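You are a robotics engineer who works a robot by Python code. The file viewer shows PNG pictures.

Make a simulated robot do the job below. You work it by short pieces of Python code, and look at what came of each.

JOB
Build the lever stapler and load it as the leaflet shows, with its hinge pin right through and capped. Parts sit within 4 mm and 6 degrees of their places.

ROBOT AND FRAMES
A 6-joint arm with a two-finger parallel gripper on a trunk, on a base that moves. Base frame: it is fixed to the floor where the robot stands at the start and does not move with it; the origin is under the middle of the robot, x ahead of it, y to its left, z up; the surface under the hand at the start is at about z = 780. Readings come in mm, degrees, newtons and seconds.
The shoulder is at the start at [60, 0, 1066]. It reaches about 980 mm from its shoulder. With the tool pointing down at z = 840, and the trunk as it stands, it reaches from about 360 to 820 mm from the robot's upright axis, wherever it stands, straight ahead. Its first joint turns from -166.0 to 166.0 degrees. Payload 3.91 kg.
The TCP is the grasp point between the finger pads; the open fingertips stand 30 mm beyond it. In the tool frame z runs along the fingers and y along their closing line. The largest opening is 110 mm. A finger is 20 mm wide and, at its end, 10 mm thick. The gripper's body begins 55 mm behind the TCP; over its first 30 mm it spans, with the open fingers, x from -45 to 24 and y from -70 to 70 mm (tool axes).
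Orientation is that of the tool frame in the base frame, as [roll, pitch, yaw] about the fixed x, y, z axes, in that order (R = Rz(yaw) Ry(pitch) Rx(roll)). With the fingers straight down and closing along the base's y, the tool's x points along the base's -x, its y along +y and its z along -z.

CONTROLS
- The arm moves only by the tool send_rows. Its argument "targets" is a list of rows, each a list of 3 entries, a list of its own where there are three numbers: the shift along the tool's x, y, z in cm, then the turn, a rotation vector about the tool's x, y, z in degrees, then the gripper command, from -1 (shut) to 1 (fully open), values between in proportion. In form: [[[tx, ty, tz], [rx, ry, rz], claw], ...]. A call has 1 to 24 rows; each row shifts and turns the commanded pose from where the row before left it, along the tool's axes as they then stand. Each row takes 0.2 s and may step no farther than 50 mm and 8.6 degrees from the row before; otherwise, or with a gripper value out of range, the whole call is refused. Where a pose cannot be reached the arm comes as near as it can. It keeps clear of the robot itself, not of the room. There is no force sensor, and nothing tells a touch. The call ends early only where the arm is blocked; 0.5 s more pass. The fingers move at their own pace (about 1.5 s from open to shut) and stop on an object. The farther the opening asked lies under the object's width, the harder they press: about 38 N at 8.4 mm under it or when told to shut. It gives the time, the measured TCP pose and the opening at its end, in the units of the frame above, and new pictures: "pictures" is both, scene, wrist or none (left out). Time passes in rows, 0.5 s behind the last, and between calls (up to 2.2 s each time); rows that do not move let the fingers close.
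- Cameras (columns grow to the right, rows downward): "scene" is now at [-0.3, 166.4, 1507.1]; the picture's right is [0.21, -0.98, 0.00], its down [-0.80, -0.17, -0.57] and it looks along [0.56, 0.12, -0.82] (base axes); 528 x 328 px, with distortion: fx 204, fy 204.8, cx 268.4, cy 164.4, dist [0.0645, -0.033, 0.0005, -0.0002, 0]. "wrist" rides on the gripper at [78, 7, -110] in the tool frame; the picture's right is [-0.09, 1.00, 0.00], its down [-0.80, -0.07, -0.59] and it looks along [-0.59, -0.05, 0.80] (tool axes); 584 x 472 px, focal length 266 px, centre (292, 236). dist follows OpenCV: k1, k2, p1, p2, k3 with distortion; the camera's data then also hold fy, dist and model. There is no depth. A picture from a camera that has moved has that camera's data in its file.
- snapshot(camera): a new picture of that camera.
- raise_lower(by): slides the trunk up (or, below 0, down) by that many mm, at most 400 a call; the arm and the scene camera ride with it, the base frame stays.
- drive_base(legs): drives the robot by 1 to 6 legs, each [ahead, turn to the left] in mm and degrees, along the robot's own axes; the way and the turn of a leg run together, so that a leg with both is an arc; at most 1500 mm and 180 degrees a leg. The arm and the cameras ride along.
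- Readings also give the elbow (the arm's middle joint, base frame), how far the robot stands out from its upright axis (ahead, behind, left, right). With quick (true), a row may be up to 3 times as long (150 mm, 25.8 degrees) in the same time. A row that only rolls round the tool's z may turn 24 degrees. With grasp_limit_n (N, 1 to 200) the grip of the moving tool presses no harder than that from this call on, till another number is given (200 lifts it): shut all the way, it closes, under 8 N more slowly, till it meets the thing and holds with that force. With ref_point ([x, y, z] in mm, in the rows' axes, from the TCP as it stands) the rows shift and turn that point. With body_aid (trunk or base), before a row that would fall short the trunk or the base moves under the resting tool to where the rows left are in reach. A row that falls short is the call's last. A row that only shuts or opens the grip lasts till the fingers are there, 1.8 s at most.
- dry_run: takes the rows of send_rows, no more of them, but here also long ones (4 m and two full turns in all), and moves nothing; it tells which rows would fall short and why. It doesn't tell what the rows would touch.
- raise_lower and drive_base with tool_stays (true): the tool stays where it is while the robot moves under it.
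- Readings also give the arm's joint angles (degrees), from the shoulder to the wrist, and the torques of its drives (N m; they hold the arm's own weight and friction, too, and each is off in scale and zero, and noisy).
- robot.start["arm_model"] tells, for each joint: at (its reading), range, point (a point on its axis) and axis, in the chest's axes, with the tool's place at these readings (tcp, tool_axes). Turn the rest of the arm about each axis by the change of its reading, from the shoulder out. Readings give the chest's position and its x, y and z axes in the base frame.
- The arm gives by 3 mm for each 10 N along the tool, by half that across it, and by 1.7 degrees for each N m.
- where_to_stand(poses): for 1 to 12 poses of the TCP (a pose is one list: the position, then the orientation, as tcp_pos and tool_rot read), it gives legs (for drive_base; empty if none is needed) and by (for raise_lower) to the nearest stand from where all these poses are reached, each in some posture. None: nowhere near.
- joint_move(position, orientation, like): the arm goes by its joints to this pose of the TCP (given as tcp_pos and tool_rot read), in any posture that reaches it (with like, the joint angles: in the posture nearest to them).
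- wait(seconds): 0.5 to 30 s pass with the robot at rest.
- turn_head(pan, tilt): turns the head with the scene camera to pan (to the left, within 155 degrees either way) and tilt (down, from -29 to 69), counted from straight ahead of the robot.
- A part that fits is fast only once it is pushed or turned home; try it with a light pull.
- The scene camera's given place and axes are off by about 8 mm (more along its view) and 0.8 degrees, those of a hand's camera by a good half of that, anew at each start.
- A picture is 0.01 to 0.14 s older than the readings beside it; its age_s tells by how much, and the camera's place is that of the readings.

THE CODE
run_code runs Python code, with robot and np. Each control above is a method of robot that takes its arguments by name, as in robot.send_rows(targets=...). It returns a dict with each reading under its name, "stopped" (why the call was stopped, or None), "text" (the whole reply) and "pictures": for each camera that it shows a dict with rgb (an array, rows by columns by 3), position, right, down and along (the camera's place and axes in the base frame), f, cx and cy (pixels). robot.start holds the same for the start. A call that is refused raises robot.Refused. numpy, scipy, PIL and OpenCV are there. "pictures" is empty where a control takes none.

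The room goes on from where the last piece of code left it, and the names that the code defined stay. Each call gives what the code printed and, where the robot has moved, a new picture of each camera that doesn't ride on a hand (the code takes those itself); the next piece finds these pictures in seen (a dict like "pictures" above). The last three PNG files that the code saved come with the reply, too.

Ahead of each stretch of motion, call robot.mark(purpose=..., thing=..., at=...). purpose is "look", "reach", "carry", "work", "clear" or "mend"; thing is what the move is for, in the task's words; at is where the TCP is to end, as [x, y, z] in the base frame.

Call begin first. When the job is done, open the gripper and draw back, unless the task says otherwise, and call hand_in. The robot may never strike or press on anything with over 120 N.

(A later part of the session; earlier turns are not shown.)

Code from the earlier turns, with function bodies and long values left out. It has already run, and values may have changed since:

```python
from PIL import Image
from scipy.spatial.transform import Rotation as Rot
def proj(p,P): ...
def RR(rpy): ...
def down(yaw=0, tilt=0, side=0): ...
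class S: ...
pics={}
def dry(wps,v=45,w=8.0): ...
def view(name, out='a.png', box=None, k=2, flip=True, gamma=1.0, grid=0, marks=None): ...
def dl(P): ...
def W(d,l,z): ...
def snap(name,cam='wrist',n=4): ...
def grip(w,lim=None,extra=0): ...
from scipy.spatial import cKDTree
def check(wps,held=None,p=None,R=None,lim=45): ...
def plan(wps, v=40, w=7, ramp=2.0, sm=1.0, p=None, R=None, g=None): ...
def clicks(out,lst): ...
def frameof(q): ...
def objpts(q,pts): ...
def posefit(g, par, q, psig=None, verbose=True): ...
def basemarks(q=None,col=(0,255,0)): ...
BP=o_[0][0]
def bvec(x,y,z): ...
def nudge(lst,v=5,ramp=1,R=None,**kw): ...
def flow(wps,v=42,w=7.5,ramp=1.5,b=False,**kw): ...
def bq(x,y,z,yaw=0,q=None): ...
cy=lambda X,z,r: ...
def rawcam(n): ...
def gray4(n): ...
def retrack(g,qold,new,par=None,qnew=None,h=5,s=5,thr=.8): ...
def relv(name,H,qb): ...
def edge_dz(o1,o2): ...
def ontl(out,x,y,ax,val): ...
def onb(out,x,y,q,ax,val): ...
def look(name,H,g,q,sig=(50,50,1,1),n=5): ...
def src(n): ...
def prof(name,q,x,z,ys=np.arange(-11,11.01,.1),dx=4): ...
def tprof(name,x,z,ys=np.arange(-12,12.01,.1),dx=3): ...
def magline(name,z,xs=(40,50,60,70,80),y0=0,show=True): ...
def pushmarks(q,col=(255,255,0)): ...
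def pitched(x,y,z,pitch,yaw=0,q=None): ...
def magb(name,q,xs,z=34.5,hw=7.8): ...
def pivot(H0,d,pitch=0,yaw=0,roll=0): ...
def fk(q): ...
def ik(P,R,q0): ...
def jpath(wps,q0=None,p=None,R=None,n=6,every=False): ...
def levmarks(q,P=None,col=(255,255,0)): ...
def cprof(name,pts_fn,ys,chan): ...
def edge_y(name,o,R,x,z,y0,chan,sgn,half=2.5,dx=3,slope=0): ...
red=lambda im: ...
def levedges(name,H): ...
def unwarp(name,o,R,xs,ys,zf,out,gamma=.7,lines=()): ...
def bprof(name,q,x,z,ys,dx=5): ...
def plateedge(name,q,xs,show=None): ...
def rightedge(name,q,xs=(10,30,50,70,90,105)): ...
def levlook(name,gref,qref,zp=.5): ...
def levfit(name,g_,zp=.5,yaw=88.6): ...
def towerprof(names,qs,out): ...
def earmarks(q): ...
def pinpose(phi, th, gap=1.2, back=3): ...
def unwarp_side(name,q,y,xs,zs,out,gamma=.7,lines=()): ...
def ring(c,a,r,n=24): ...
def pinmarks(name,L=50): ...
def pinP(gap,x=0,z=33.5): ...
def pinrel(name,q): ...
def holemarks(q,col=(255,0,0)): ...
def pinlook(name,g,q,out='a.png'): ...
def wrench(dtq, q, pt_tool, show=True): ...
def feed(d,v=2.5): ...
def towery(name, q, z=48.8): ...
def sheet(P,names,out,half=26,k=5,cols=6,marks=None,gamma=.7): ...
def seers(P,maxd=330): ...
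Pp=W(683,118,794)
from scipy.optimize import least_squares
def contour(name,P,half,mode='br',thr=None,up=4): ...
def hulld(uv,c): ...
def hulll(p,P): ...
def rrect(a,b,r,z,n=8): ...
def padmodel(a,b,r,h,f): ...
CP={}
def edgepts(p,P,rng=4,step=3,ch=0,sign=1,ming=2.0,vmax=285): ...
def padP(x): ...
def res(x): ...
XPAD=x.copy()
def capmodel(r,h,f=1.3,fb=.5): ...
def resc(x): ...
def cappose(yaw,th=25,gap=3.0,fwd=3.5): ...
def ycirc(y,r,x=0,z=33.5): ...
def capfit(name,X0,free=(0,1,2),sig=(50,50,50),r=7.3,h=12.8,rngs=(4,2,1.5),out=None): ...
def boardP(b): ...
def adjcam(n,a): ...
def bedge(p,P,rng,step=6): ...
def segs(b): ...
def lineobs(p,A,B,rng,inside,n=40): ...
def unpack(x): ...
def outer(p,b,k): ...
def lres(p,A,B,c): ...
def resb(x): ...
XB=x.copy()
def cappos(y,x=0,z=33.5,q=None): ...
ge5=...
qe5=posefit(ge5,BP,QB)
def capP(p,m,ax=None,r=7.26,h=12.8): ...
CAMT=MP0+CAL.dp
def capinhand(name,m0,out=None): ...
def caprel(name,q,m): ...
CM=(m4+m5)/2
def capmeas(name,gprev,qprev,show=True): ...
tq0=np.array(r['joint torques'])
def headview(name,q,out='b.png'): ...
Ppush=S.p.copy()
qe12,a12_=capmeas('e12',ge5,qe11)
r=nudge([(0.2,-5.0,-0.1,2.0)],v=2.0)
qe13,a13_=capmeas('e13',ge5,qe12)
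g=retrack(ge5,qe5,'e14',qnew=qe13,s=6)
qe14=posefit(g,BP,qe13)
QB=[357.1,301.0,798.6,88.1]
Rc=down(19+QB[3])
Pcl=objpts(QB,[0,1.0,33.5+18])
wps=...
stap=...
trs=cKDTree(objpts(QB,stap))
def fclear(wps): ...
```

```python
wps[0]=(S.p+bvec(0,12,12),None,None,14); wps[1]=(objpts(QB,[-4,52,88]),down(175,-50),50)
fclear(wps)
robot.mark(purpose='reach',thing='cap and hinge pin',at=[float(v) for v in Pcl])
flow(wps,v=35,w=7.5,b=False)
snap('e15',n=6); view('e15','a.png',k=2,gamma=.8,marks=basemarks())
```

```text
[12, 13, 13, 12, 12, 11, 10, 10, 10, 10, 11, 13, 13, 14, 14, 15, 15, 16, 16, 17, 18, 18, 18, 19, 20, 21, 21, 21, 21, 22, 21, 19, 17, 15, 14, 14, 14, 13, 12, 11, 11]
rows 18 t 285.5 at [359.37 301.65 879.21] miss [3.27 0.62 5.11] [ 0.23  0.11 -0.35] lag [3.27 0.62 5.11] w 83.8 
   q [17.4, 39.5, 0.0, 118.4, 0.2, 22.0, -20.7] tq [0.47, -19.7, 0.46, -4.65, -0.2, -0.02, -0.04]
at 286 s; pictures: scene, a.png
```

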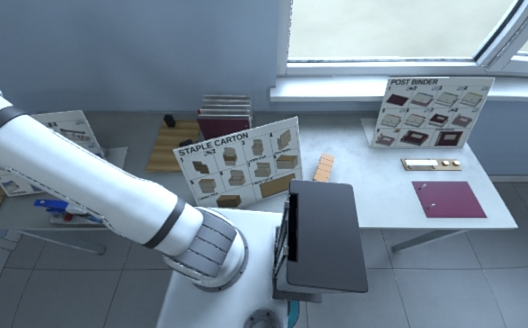

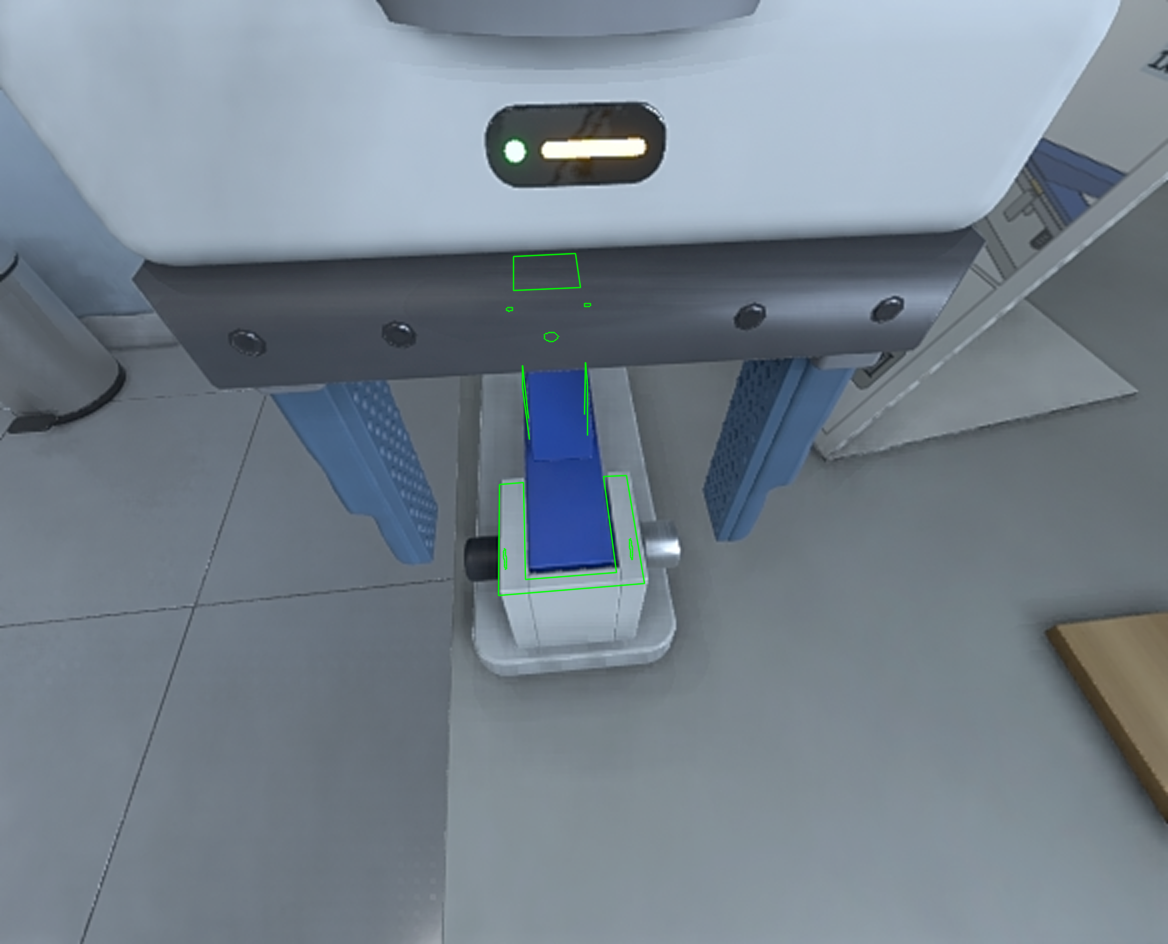

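```python
view('e15','a.png',box=(235,130,360,245),k=9,gamma=.9)
```

```text
at 286 s; pictures: a.png
```

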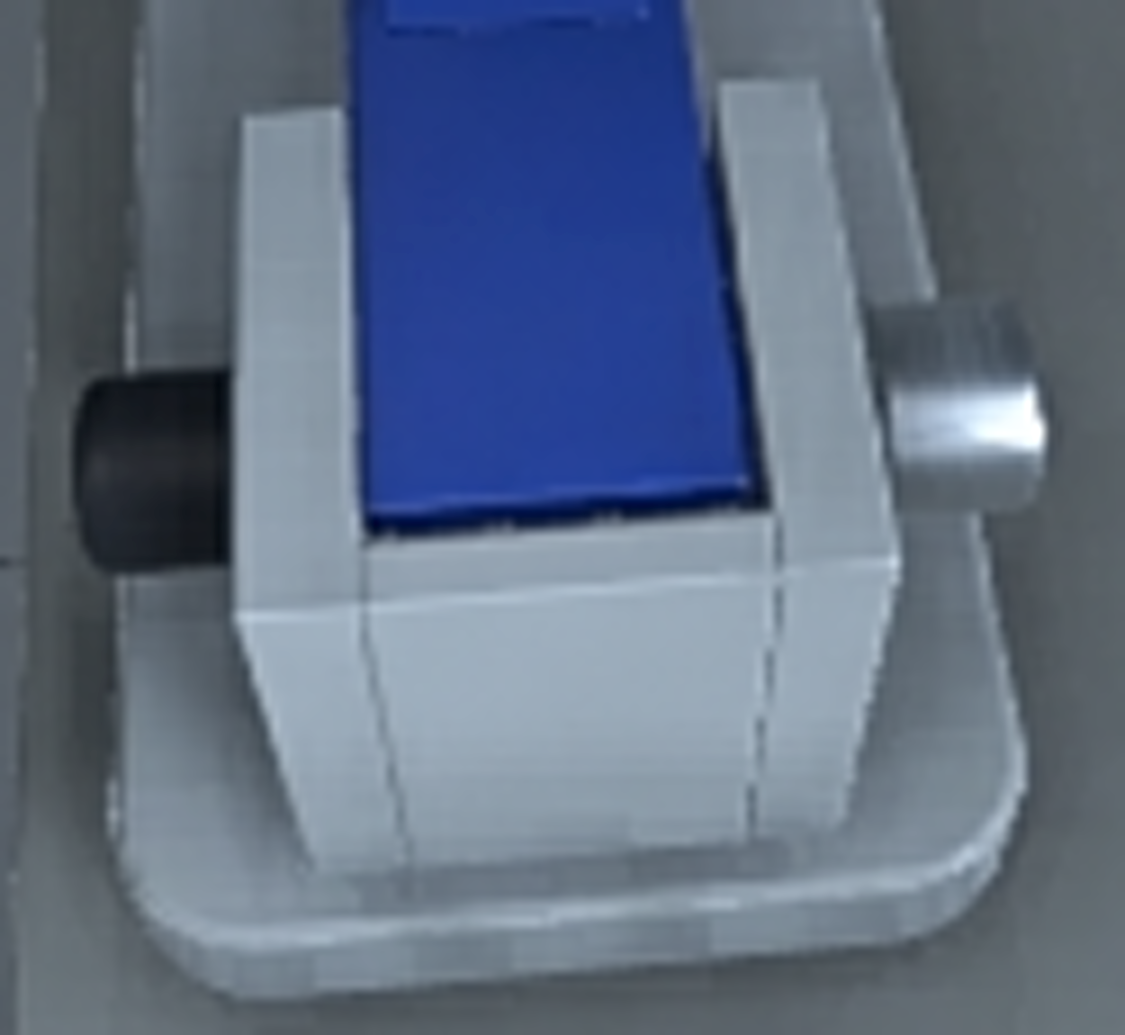

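```python
ge15=clicks('a.png',[('xf,to,th',243,115),('xf,ti,th',342,107),('xf,-ti,th',718,84),('xf,-to,th',818,79),('xb,to,th',234,615),('xb,-to,th',900,565),('xi,ti,th',363,541),('xi,-ti,th',772,509),('xb,to,0',316,873),('xb,-to,0',845,832)])
qe15=posefit(ge15,BP,QB,psig=[5,5,1.2,.3])
print('cap end',onb('a.png',72,455,qe15,2,39.0),'head end',onb('a.png',1046,430,qe15,2,40.3))
def tcprel(name,q):
    p=rawcam(name); o,R=frameof(q); a=R.inv().apply(p['tcp']-o); print(name,'tcp in base',np.round(a,2).tolist(),np.round((R.inv()*p['R']*RR([180,0,180]).inv()).as_euler('xyz',degrees=True),2).tolist()); return a
a=tcprel('e15',qe15)
```

```text
pose [358.12, 301.41, 800.44, 87.97] rms 0.39 [('xf,ti,th', [-0.9, -0.0])]
cap end [-1.93, 34.15, 39.0] head end [-6.43, -34.35, 40.3]
e15 tcp in base [0.29, -1.24, 78.77] [0.12, -0.23, -0.22]
at 286 s; pictures: none, as the robot has not moved
```

```python
r=nudge([(-0.3,2.0,-18,12),(-0.3,2.0,-27,6)],v=12)
tq1=np.array(r['joint torques'])
snap('e16',n=6); g=retrack(ge15,qe15,'e16',s=6); qe16=posefit(g,BP,qe15,psig=[5,5,1.2,.3]); a=tcprel('e16',qe16)
view('e16','a.png',box=(180,120,410,290),k=5,gamma=.9)
```

```text
rows 5 t 287.0 at [356.8  301.68 848.44] miss [2.71 0.88 1.34] None lag [2.71 0.88 1.34] w 83.8 
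   q [17.1, 43.3, 0.0, 117.8, 0.2, 18.8, -20.5] tq [1.15, -19.58, 0.55, -4.35, -0.25, 0.07, -0.05]
tracked 9 of 10
pose [357.69, 300.76, 799.01, 87.95] rms 0.37 []
e16 tcp in base [0.89, 0.92, 49.43] [0.13, -0.17, -0.17]
at 287 s; pictures: scene, a.png
```

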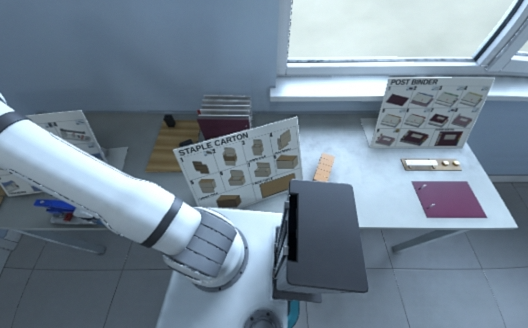

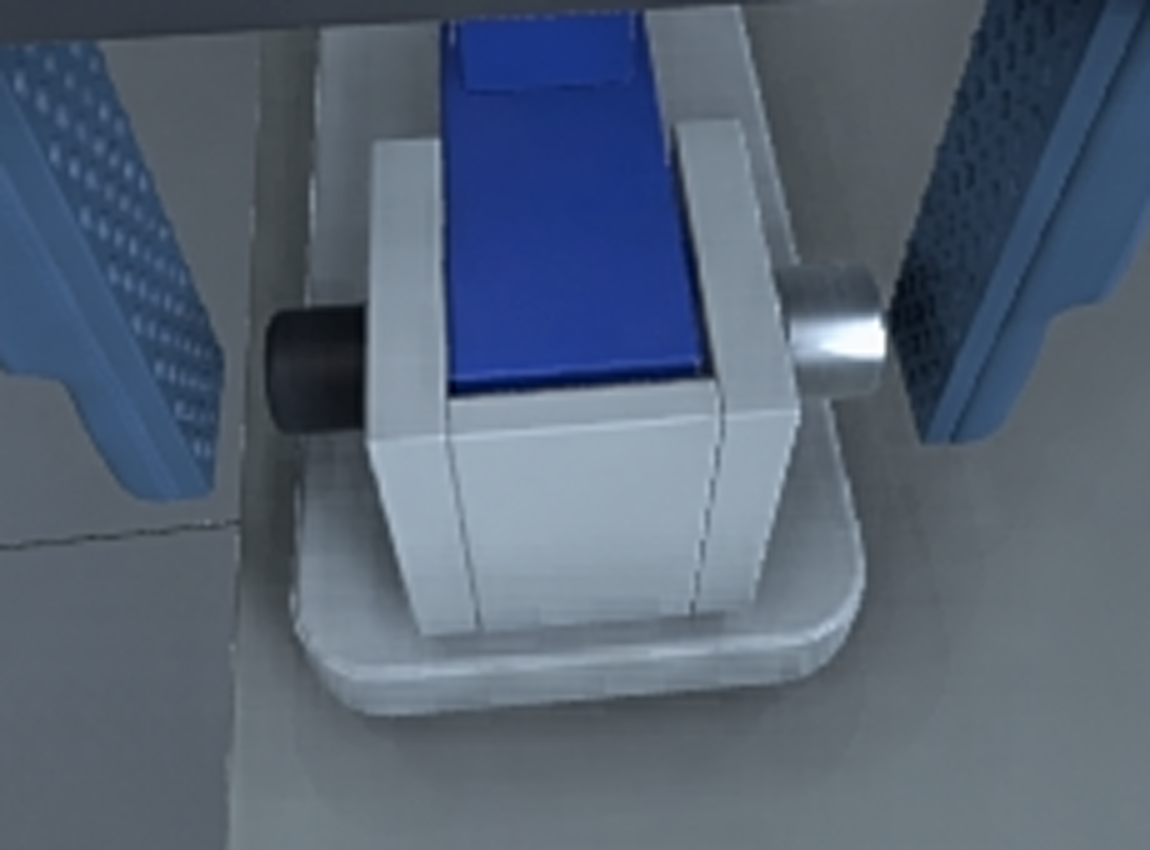

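```python
robot.mark(purpose='work',thing='cap and hinge pin',at=[float(v) for v in S.p])
r=grip(50,60,extra=2)
wrench(np.array(r['joint torques'])-tq1,r['joint angles'],[0,0,16])
snap('e17',n=6); g=retrack(ge15,qe15,'e17',qnew=qe16,s=6); qe17=posefit(g,BP,qe16,psig=[5,5,1.2,.3]); a=tcprel('e17',qe17)
view('e17','a.png',box=(180,120,410,290),k=5,gamma=.9)
```

```text
t 292.5 tcp [238.3 401.3 848.9] rot [179.9, 0.0, -73.1] w 65.8 stopped None
   err [1.43 1.61 1.8 ] [-0.03  0.1  -0.2 ] q [17.1, 43.3, 0.0, 117.8, 0.4, 18.8, -20.7] tq [1.27, -20.59, 0.55, -4.56, -0.18, -0.1, -0.01]
F [-0.6, 0.3, -1.3] res [0.3, -0.5, 1.0, 0.7, -0.5, 0.8]
tracked 9 of 10
pose [357.7, 300.97, 798.53, 87.84] rms 0.78 [('xf,-ti,th', [1.0, 2.7]), ('xi,-ti,th', [0.2, -0.9])]
e17 tcp in base [0.91, 1.04, 49.56] [0.19, -0.15, 0.01]
at 294 s; pictures: scene, a.png
```

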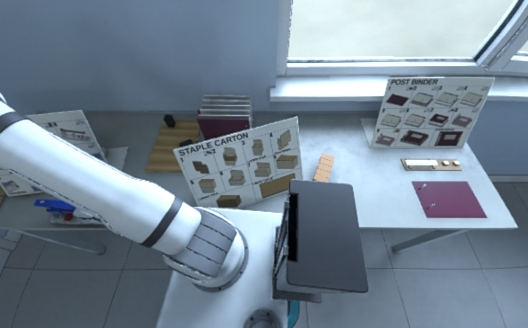

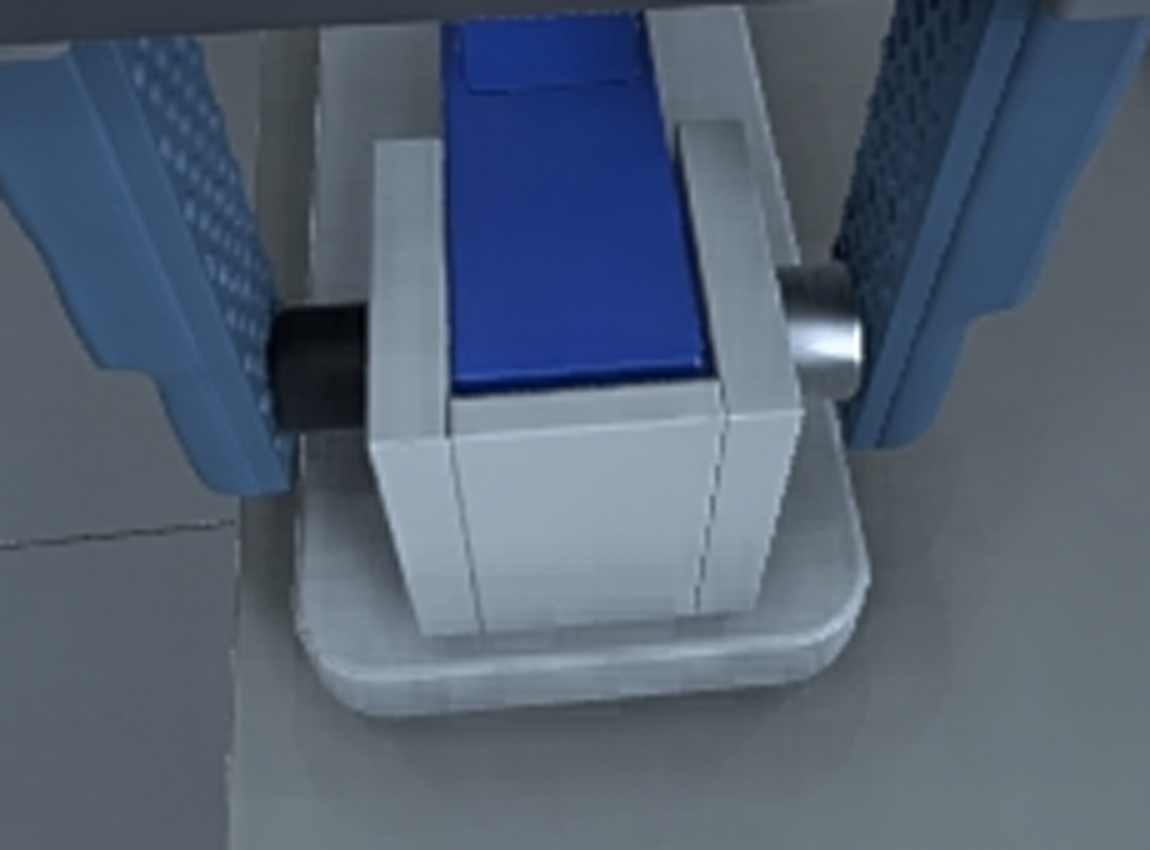

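```python
print('cap end',onb('a.png',272,365,qe16,2,39.5),'head end',onb('a.png',865,340,qe16,2,39.5))
# pad refit, rounded top edge
names=['a2','u2','u1','a1','p1','r1']; cams={n:rawcam(n) for n in names}
def padmodel(a,b,r,h,f,fb=1.0):
    pts=rrect(a-fb,b-fb,r-fb,0)+rrect(a,b,r,fb)
    for t in np.radians([0,20,45,70,90]): e=f*(1-np.cos(t)); pts+=rrect(a-e,b-e,r-e,h-f+f*np.sin(t))
    return np.array(pts)
def resp(x):
    P=padP(x); r=[]
    for i,n in enumerate(names):
        r+=list(hulld(proj(cams[n],P+x[9+3*i:12+3*i]),CP[n])/np.sqrt(len(CP[n])/20)/.3); r+=list(x[9+3*i:12+3*i]/.8)
    return r+[(x[2]-787)/.5]
x=XPAD.copy(); x[7:9]=[16,3.5]
for rng in (3,2,2):
    for i,n in enumerate(names): CP[n]=edgepts(cams[n],padP(x)+x[9+3*i:12+3*i],rng)
    s=least_squares(resp,x,loss='cauchy'); x=s.x; print(np.round(x[:9],2),s.cost)
XPAD=x.copy()
Ppeg=objpts(QB,[192,0,99]); ns=seers(Ppeg,400); print(ns)
for yaw,tl,w in ((47.5,0,76),(47.5,8,76),(-42.5,15,52),(-42.5,22,52)):
    R=down(yaw,tl); P=W(682.8,120.2,790)-R.apply([0,0,30]); print(yaw,tl)
    wps=[(S.p+[0,0,50],None,w),(W(520,230,930),down((107+yaw)/2,tl/2)),(P+[0,0,50],R),(P,R)]; check(wps,lim=60); jpath(wps)
```

```text
cap end [-3.71, 32.79, 39.5] head end [-5.81, -31.48, 39.5]
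[683.03 120.35 787.02 -61.45  28.96  17.12  10.32  14.86  -0.45] 108.70100655003208
[683.15 120.33 787.04 -61.49  28.94  17.14  10.36  14.98  -0.41] 94.03551154899195
[683.18 120.32 787.05 -61.46  28.94  17.17  10.43  15.04  -0.38] 94.3999220528662
['d1', 't4', 't3', 'a7', 'r6', 't8', 'm10', 'm11', 'c1']
47.5 0
clear: {('fore', 'rack'): (29, np.float64(4.0)), ('wrist', 'rack'): (22, np.float64(3.2)), ('cam', 'rack'): (36, np.float64(3.3)), ('body', 'rack'): (9, np.float64(3.1))} L 457 565
[17, 37, 0, 119, 0, 24, -20] 0.0
[39, 35, 0, 113, 0, 32, -12] 0.0
[59, 48, 0, 99, 0, 33, -3] 0.0
[59, 54, 0, 97, 0, 29, -3] 0.0
47.5 8
clear: {('fore', 'rack'): (16, np.float64(4.0)), ('wrist', 'rack'): (10, np.float64(3.9)), ('cam', 'rack'): (46, np.float64(3.2)), ('body', 'rack'): (2, np.float64(3.3))} L 455 533
[17, 37, 0, 119, 0, 24, -20] 0.0
[39, 34, 0, 116, 2, 26, -14] 0.0
[59, 45, 0, 106, 1, 21, -4] 0.0
[59, 51, 0, 104, 1, 16, -4] 0.0
-42.5 15
clear: {('wrist', 'rack'): (56, np.float64(3.1)), ('body', 'rack'): (38, np.float64(3.0))} L 451 567
[17, 37, 0, 119, 0, 24, -20] 0.0
[37, 33, 0, 117, -11, 23, 44] 0.0
[53, 49, 0, 99, -26, 36, 115] 0.0
[53, 55, 0, 97, -29, 33, 118] 0.0
-42.5 22
clear: {('body', 'rack'): (50, np.float64(3.1))} L 445 571
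[17, 37, 0, 119, 0, 24, -20] 0.0
[36, 33, 0, 119, -19, 20, 53] 0.0
[50, 50, 0, 98, -35, 40, 125] 0.0
[50, 56, 0, 96, -38, 37, 129] 0.0
at 294 s; pictures: none, as the robot has not moved
```

```python
PQ=[683.1,120.3,787.0,-61.5]
for yaw,tl,w in ((47.5,-12,74),(47.5,-18,74)):
    R=down(yaw,tl); P=W(683.1,120.3,791)-R.apply([-3,0,30]); print(yaw,tl)
    wps=[(S.p+[0,0,50],None,w),(W(520,230,930),down((107+yaw)/2,tl/2)),(P+W(0,15,45),R),(P,R)]; check(wps,lim=60); jpath(wps)
    Rf2=down(17.1,tl); Pf2=objpts(QB,[192,0,100])-Rf2.apply([-3,0,30])
    wps2=[(P+W(0,10,50),R),(W(480,270,960),down(30,tl)),(Pf2+W(0,-20,45),Rf2),(Pf2,Rf2)]; check(wps2,p=P,R=R,lim=70); jpath(wps2,p=P,R=R,q0=[59,54,0,97,0,29,-3])
view('n1','a.png',k=2,gamma=.8); print(dl(pics['n1']['position']))
view('e2','b.png',box=(0,260,160,400),k=6,gamma=.8)
```

```text
47.5 -12
clear: {('fore', 'rack'): (46, np.float64(4.0)), ('wrist', 'rack'): (39, np.float64(4.0)), ('cam', 'rack'): (36, np.float64(4.0)), ('body', 'rack'): (25, np.float64(4.0))} L 457 612
[17, 37, 0, 119, 0, 24, -20] 0.0
[38, 37, 0, 109, -2, 40, -10] 0.0
[57, 54, 0, 87, 0, 51, -1] 0.0
[59, 58, 0, 87, -1, 47, -2] 0.0
clear: {('fore', 'rack'): (46, np.float64(0.0)), ('wrist', 'rack'): (39, np.float64(0.0)), ('cam', 'rack'): (36, np.float64(0.0)), ('body', 'rack'): (25, np.float64(0.0))} L 526 654
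[58, 53, 0, 87, 0, 51, -1] 0.0
[35, 36, 0, 106, 10, 48, 31] 0.0
[16, 47, 0, 80, 14, 57, 63] 0.0
[15, 53, 0, 76, 14, 56, 63] 0.0
47.5 -18
clear: {('fore', 'rack'): (54, np.float64(4.0)), ('wrist', 'rack'): (47, np.float64(4.0)), ('cam', 'rack'): (36, np.float64(4.0)), ('body', 'rack'): (30, np.float64(4.0))} L 457 636
[17, 37, 0, 119, 0, 24, -20] 0.0
[38, 38, 0, 107, -3, 44, -9] 0.0
[57, 57, 0, 81, 0, 60, -1] 0.0
[59, 61, 0, 81, -1, 56, -2] 0.0
clear: {('fore', 'rack'): (54, np.float64(0.0)), ('wrist', 'rack'): (47, np.float64(0.0)), ('cam', 'rack'): (36, np.float64(0.0)), ('body', 'rack'): (30, np.float64(0.0))} L 542 662
[58, 56, 0, 81, -1, 60, -1] 0.0
[36, 38, 0, 102, 13, 55, 28] 0.0
[18, 49, 0, 78, 19, 61, 58] 0.0
[17, 55, 0, 74, 20, 60, 58] 0.0
[ 479.56  307.94 1062.66]
at 294 s; pictures: a.png, b.png
```

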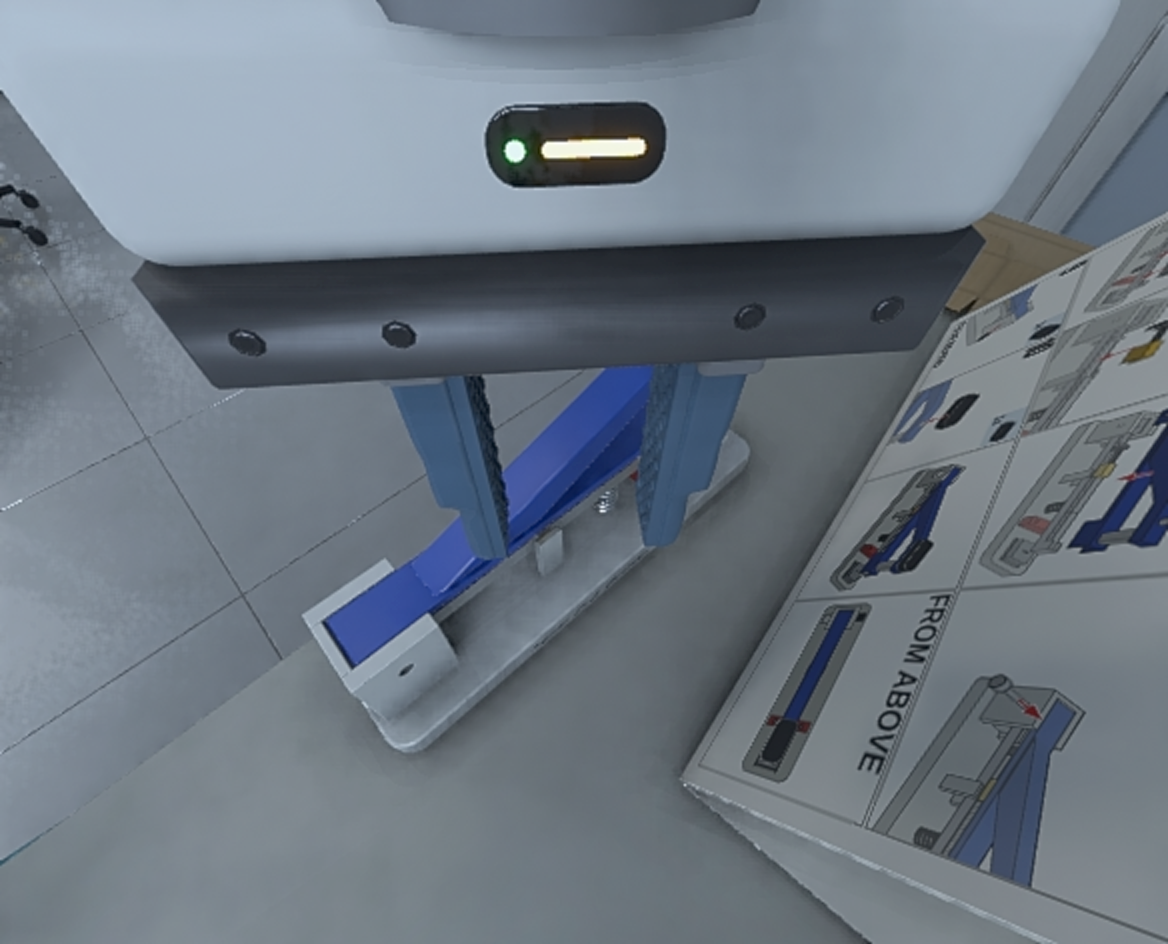

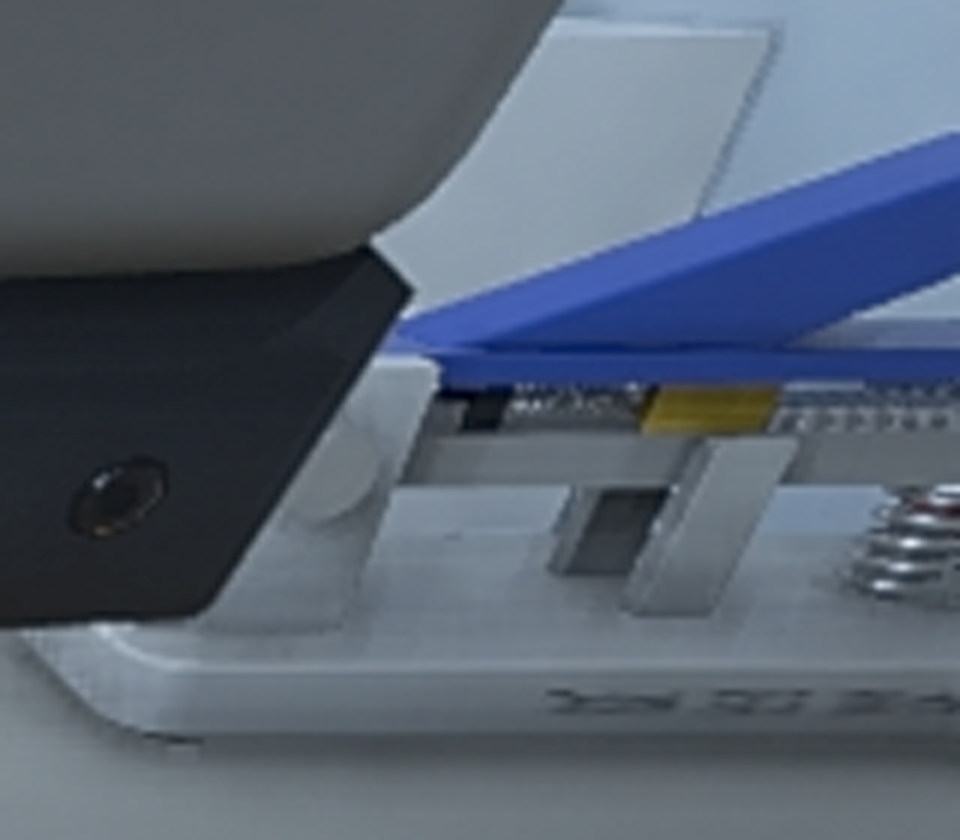

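```python
tl=15; R=down(-42.5,tl); HP=np.array([5.0,0,34.0]); P=W(683.1,120.3,787)-R.apply(HP)
print('corner heights',[(P+R.apply([x,0,29.6]))[2]-787 for x in (10,-10)])
Rf2=down(19+QB[3]-180,tl); Pf2=objpts(QB,[192,0,95.6])-Rf2.apply(HP); print(dl(Pf2),dl(Pf2+Rf2.apply(CAMT)))
wps=[(S.p+[0,0,45],None,84),(W(500,235,925),down(35,4),70),(P+W(-8,12,55),R,52),(P,R)]; check(wps,lim=60); q=jpath(wps)
wps2=[(P+W(-5,10,50),R),(W(450,255,950),down(-58,tl)),(W(375,400,975),down(-70,tl)),(Pf2+W(0,0,35),Rf2),(Pf2,Rf2)]; check(wps2,p=P,R=R,lim=70); jpath(wps2,p=P,R=R,q0=q)
dry(wps+wps2)
```

```text
corner heights [np.float64(2.9559784101592186), np.float64(8.1323593122097)]
[363.6  496.86 928.34] [ 371.45  606.34 1014.67]
clear: {('wrist', 'rack'): (57, np.float64(4.0)), ('body', 'rack'): (42, np.float64(4.0))} L 453 567
[17, 37, 0, 119, 0, 24, -20] 0.0
[35, 34, 0, 117, -5, 26, 38] 0.0
[52, 48, 0, 99, -25, 37, 116] 0.0
[53, 54, 0, 97, -29, 33, 118] 0.0
clear: {('wrist', 'rack'): (57, np.float64(0.0)), ('body', 'rack'): (42, np.float64(0.1))} L 500 697
[52, 49, 0, 98, -26, 37, 115] 0.0
[26, 35, 0, 111, -14, 46, 147] 0.0
[13, 44, 0, 88, -6, 63, 164] 0.0
[10, 57, 0, 63, -4, 75, 168] 0.0
[10, 60, 0, 63, -4, 72, 168] 0.0
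every row is in reach
at 296 s; pictures: scene
```

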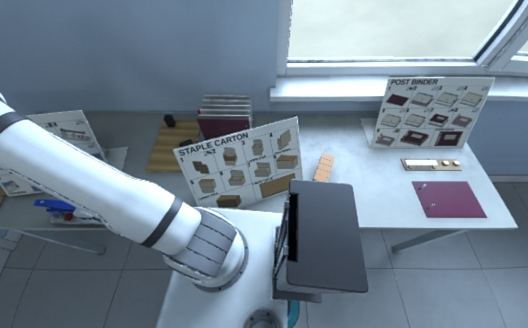

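```python
Pup=S.p+[0,0,40]
robot.mark(purpose='clear',thing='cap and hinge pin',at=[float(v) for v in Pup])
grip(80)
flow([(Pup,None)],v=25,b=False)
snap('e18',n=6); g=retrack(ge15,qe15,'e18',qnew=qe16,s=6); qe18=posefit(g,BP,qe16,psig=[5,5,1.2,.3])
view('e18','a.png',box=(235,120,360,235),k=9,gamma=.9,marks=[(objpts(qe18,ycirc(y,r)),(255,255,0),'l') for y,r in ((33.5,6.3),(-31.3,7.2))])
```

```text
t 296.9 tcp [239.  398.7 848.1] rot [179.9, 0.0, -73.1] w 79.8 stopped None
   err [ 2.13 -0.99  1.  ] [-0.03  0.1  -0.2 ] q [17.2, 43.3, 0.0, 117.9, 0.4, 18.7, -20.8] tq [0.76, -20.4, 0.34, -4.18, -0.29, -0.1, 0.05]
rows 4 t 298.2 at [356.31 301.75 888.52] miss [2.22 0.95 1.42] None lag [2.22 0.95 1.42] w 79.8 
   q [17.2, 37.9, 0.0, 118.7, 0.3, 23.3, -20.7] tq [0.88, -19.23, 0.48, -5.14, -0.23, 0.06, -0.03]
tracked 10 of 10
pose [357.31, 301.65, 799.08, 87.9] rms 0.4 []
at 298 s; pictures: scene, a.png
```

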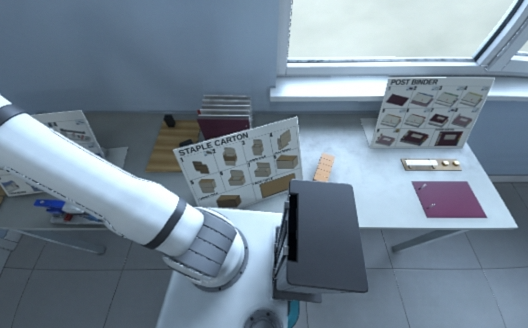

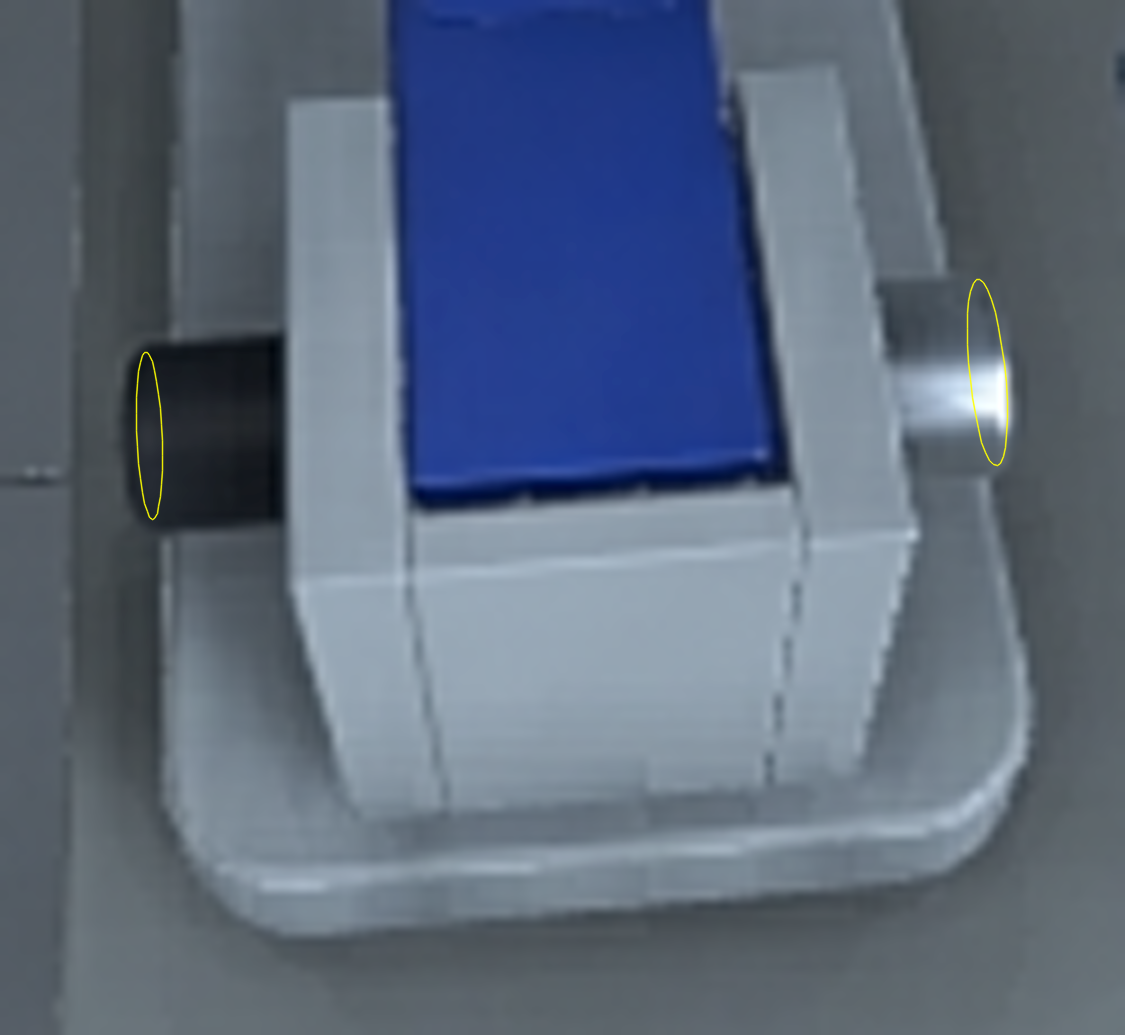

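```python
QB=[357.3,301.3,798.8,87.95]
Rp=down(-42.5,15); HP=np.array([5.0,0,34.0]); Pp_=W(683.1,120.3,787)-Rp.apply(HP)
wps=[(S.p+W(25,-18,18),down(98,0),76),(W(510,228,920),down(35,5),66),(Pp_+W(-14,14,58),down(-38,14),54),(Pp_+[0,0,24],Rp,52,18)]
fclear(wps[:2]); check(wps,lim=60); jpath(wps)
robot.mark(purpose='reach',thing='pad',at=[float(v) for v in Pp_])
flow(wps,v=40,w=8,b=False)
snap('f1',n=6); view('f1','a.png',k=2,gamma=.8,marks=[(hulll(rawcam('f1'),padP(XPAD)),(0,255,0),'l')])
```

```text
[21, 20, 23, 27, 28, 29, 30, 30, 31, 31, 32, 33, 36, 41, 46, 52, 58, 65, 72, 78, 85, 93, 100, 108, 115, 118]
clear: {('wrist', 'rack'): (54, np.float64(4.0)), ('body', 'rack'): (38, np.float64(4.0))} L 449 563
[21, 35, 0, 120, 0, 25, -15] 0.0
[37, 34, 0, 118, -7, 24, 38] 0.0
[51, 47, 0, 101, -25, 35, 111] 0.0
[53, 52, 0, 98, -27, 34, 116] 0.0
rows 22 t 303.1 at [682.12 122.88 846.64] miss [ 0.92 -0.91  1.51] [ 0.01 -0.21 -0.48] lag [ 0.92 -0.91  1.51] w 52.5 
   q [53.1, 51.8, 0.0, 97.7, -27.3, 34.5, 116.7] tq [0.51, -24.14, 0.55, -5.62, -0.44, 0.01, 0.02]
at 303 s; pictures: scene, a.png
```

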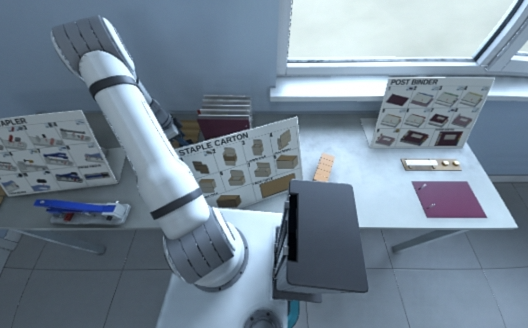

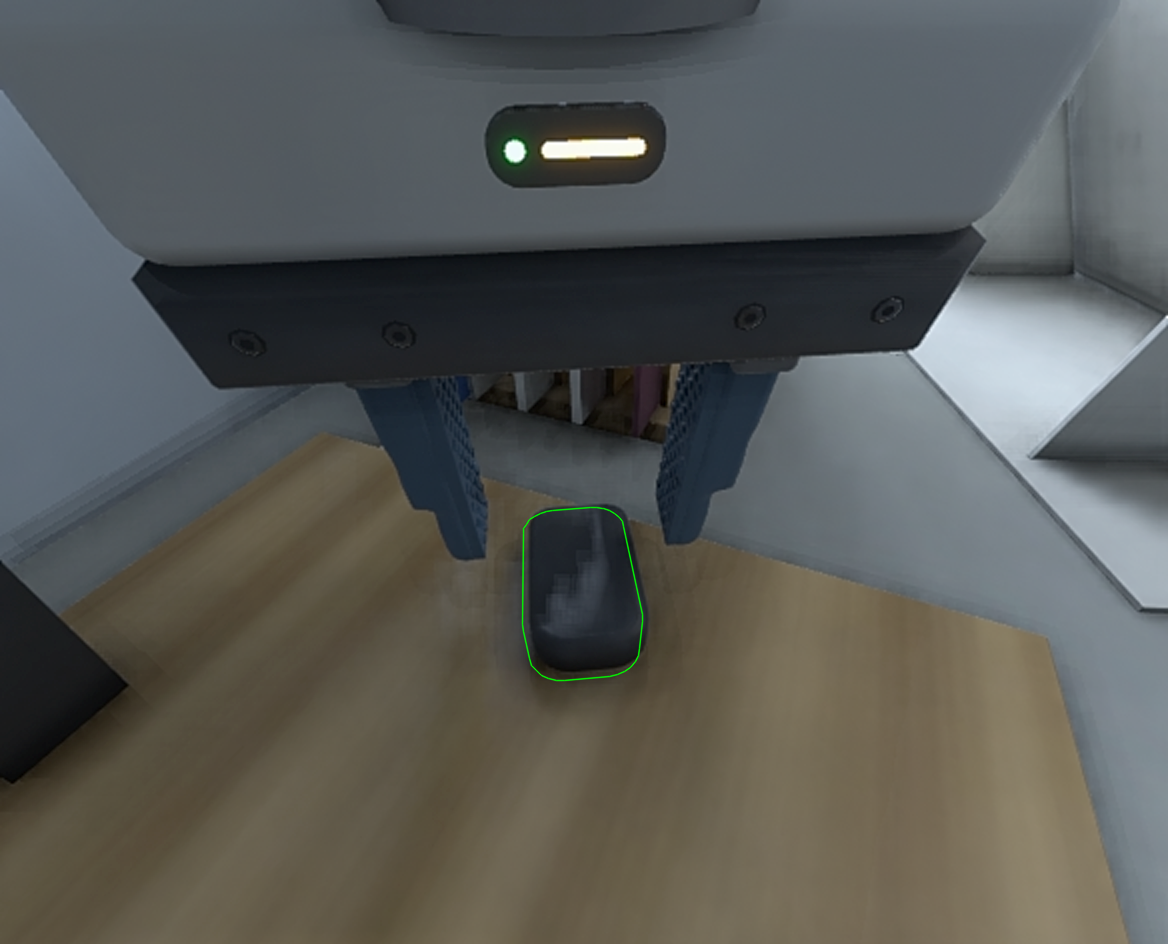

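```python
b_,c_,A_=unpack(XB)
pn=['a2','u2','u1','a1','p1','r1','f1','e5','v1']; pn=['a2','u2','u1','a1','p1','r1','f1','e5']
def padmodel(a,b,r,h,f,fb):
    pts=[]
    for t in np.radians([0,20,45,70,90]):
        e=f*(1-np.cos(t)); pts+=rrect(a-e,b-e,r-e,h-f+f*np.sin(t))
        e=fb*(1-np.cos(t)); pts+=rrect(a-e,b-e,r-e,fb-fb*np.sin(t))
    return np.array(pts)
def padP(x): return objpts(x[:4],padmodel(*x[4:10]))
def padbundle(pn,x0,A0,rngs=(6,3,2,2)):
    x=np.r_[x0,np.concatenate([A0.get(n,np.zeros(6)) for n in pn])]; LOp={}; CPp={}
    def res(x):
        P=padP(x); r=[]
        for i,n in enumerate(pn):
            a=x[10+6*i:16+6*i]; p=adjcam(n,a)
            for k in range(4):
                o=LOp[n,k]
                if len(o)>3: r+=list(lres(p,*outer(p,b_,k)[0],o)/.25/np.sqrt(len(o)/3))
            r+=list(hulld(proj(p,P),CPp[n])/np.sqrt(len(CPp[n])/20)/.3); r+=list(a[:3]/.8)+list(a[3:]/.2)
        return np.r_[r,(x[2]-b_[2])/.05]
    for rng in rngs:
        for i,n in enumerate(pn):
            p=adjcam(n,x[10+6*i:16+6*i]); CPp[n]=edgepts(p,padP(x),rng if n!='e5' else min(rng,2.5),step=2 if n!='e5' else 1)
            for k in range(4):
                (a1_,b1_),cen=outer(p,b_,k); LOp[n,k]=lineobs(p,a1_,b1_,rng,cen)
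        s=least_squares(res,x,loss='soft_l1',max_nfev=15); x=s.x; print(np.round(x[:10],2).tolist(),round(s.cost,1))
    return x[:10],{n:x[10+6*i:16+6*i] for i,n in enumerate(pn)},CPp
XP,AP,CPp=padbundle(pn,[683.5,119.8,787.1,-61.5,28.5,17.1,10,16,3,3],A_)
tiles=[]
for n in pn:
    p=adjcam(n,AP[n]); print(n,np.round(AP[n],2),hulld(proj(p,padP(XP)),CPp[n]).std().round(2)); u,v=proj(p,Pp)[0]; hh={'e5':33,'f1':50,'r1':50}.get(n,100)
    view(p,'a.png',box=(u-hh,v-hh,u+hh,v+hh),k=200//hh,gamma=.6,marks=[(hulll(p,padP(XP)),(0,255,0),'l')]); a=np.array(Image.open('a.png')); t=np.zeros((406,406,3),np.uint8); t[:a.shape[0],:a.shape[1]]=a; tiles.append(t)
Image.fromarray(np.vstack([np.hstack(tiles[:4]),np.hstack(tiles[4:])])).save('a.png')
```

```text
[682.89, 120.38, 787.11, -61.3, 29.22, 17.83, 11.13, 15.63, 1.38, 1.68] 516.0
[682.92, 120.39, 787.14, -61.25, 29.0, 17.71, 10.95, 14.97, -0.0, 1.11] 405.9
[682.83, 120.31, 787.13, -61.28, 29.09, 17.61, 10.96, 14.88, 0.0, 1.2] 254.3
[682.72, 120.25, 787.12, -61.36, 29.2, 17.57, 10.9, 14.77, -0.0, 1.44] 204.3
a2 [ 0.13  0.74  0.6   0.02 -0.09  0.01] 0.49
u2 [-1.12 -1.63 -0.23  0.32 -0.02  0.1 ] 0.66
u1 [-0.01 -2.   -0.29  0.31 -0.05  0.1 ] 0.6
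a1 [ 0.6  -0.29 -0.21  0.04  0.04 -0.04] 0.54
p1 [-0.96 -0.35 -0.08  0.16  0.09  0.1 ] 0.49
r1 [-0.89  0.07 -0.23 -0.31 -0.62  0.19] 0.52
f1 [-0.91  3.   -0.1  -0.22  0.01 -0.06] 0.34
e5 [ 0.12 -0.52 -0.28 -0.18  0.21 -0.03] 0.36
at 303 s; pictures: a.png
```

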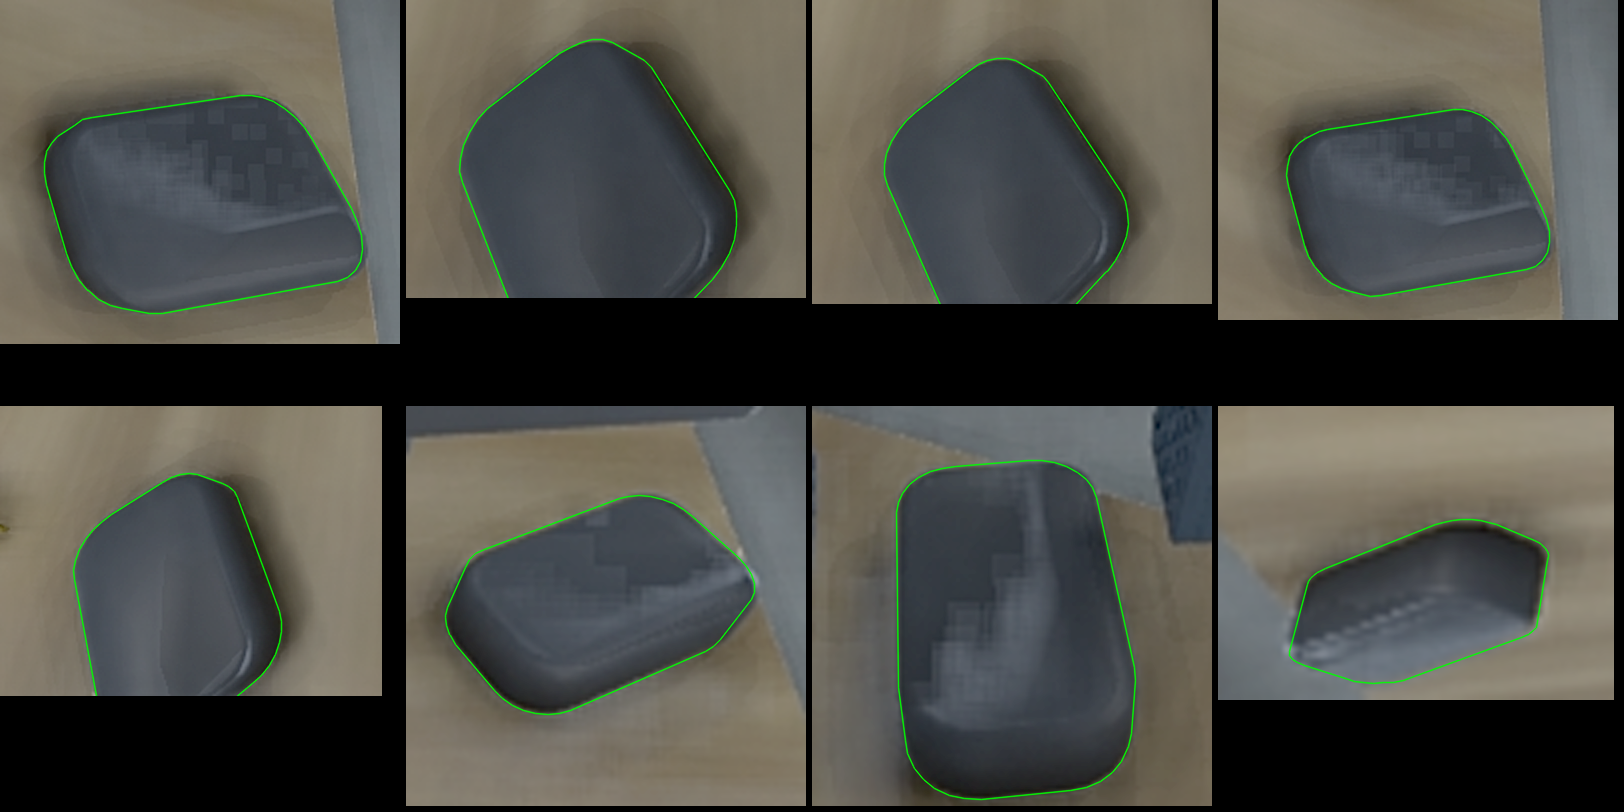

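```python
p=adjcam('f1',AP['f1']); o,Ro=frameof(XP[:4]); h=p['Rt'].inv().apply(o-p['t']); print('pad in tool',h,(p['Rt'].inv()*Ro).as_euler('xyz',degrees=True))
yawerr=np.degrees(np.arctan2(*(Ro.inv().apply(p['Rt'].apply([0,1,0]))[[0,1]]))); print('yaw err',yawerr)
Rn=Rot.from_euler('z',yawerr,degrees=True)
dP=o-(Rn*p['Rt']).apply(HP)-p['t']; print(dl(dP))
flow([(S.p+dP+[0,0,8],Rn*S.R,None,10),(S.p+dP+[0,0,0.3],None,None,4)],v=10,ramp=1,b=False)
snap('f2',n=6)
XP2,AP2,CP2=padbundle(['f2'],XP,{'f2':AP['f1']},rngs=()) if False else (None,None,None)
def padcam(name,a0,rngs=(4,2,1.5),board=True):
    a=np.array(a0,float); P=padP(XP)
    for rng in rngs:
        p=adjcam(name,a); c=edgepts(p,P,rng,step=1.5); L={}
        for k in range(4):
            (a1_,b1_),cen=outer(p,b_,k); L[k]=lineobs(p,a1_,b1_,rng,cen)
        def res(a):
            p=adjcam(name,a); r=list(hulld(proj(p,P),c)/np.sqrt(len(c)/20)/.3)
            for k in range(4):
                if board and len(L[k])>3: r+=list(lres(p,*outer(p,b_,k)[0],L[k])/.25/np.sqrt(len(L[k])/3))
            return np.r_[r,(a[:3]-a0[:3])/1.2,a[3:]/.2]
        a=least_squares(res,a,loss='soft_l1').x
    p=adjcam(name,a); o,Ro=frameof(XP[:4]); h=p['Rt'].inv().apply(o-p['t']); print(name,'adj',a,'pad in tool',h,'sd',hulld(proj(p,P),c).std().round(2)); return a,h,p['Rt'].inv()*Ro
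af2,hf2,Rf2_=padcam('f2',AP['f1']); p=adjcam('f2',af2)
view(p,'a.png',box=(200,130,390,290),k=6,gamma=.7,marks=[(hulll(p,padP(XP)),(0,255,0),'l')])
```

```text
pad in tool [10.48 -2.31 58.73] [-179.84  -15.23  179.3 ]
yaw err 0.6775627601679879
[ -1.5   -2.17 -25.31]
rows 5 t 304.5 at [681.31 122.34 821.67] miss [1.61 0.72 1.54] [-0.04 -0.25 -0.3 ] lag [1.61 0.72 1.54] w 52.5 
   q [53.2, 54.4, 0.0, 97.5, -29.2, 32.1, 117.9] tq [0.53, -23.93, 0.36, -5.74, -0.34, 0.15, 0.05]
f2 adj [-0.94  1.47  0.46 -0.28 -0.02  0.11] pad in tool [ 5.23 -0.25 34.87] sd 0.41
at 305 s; pictures: scene, a.png
```

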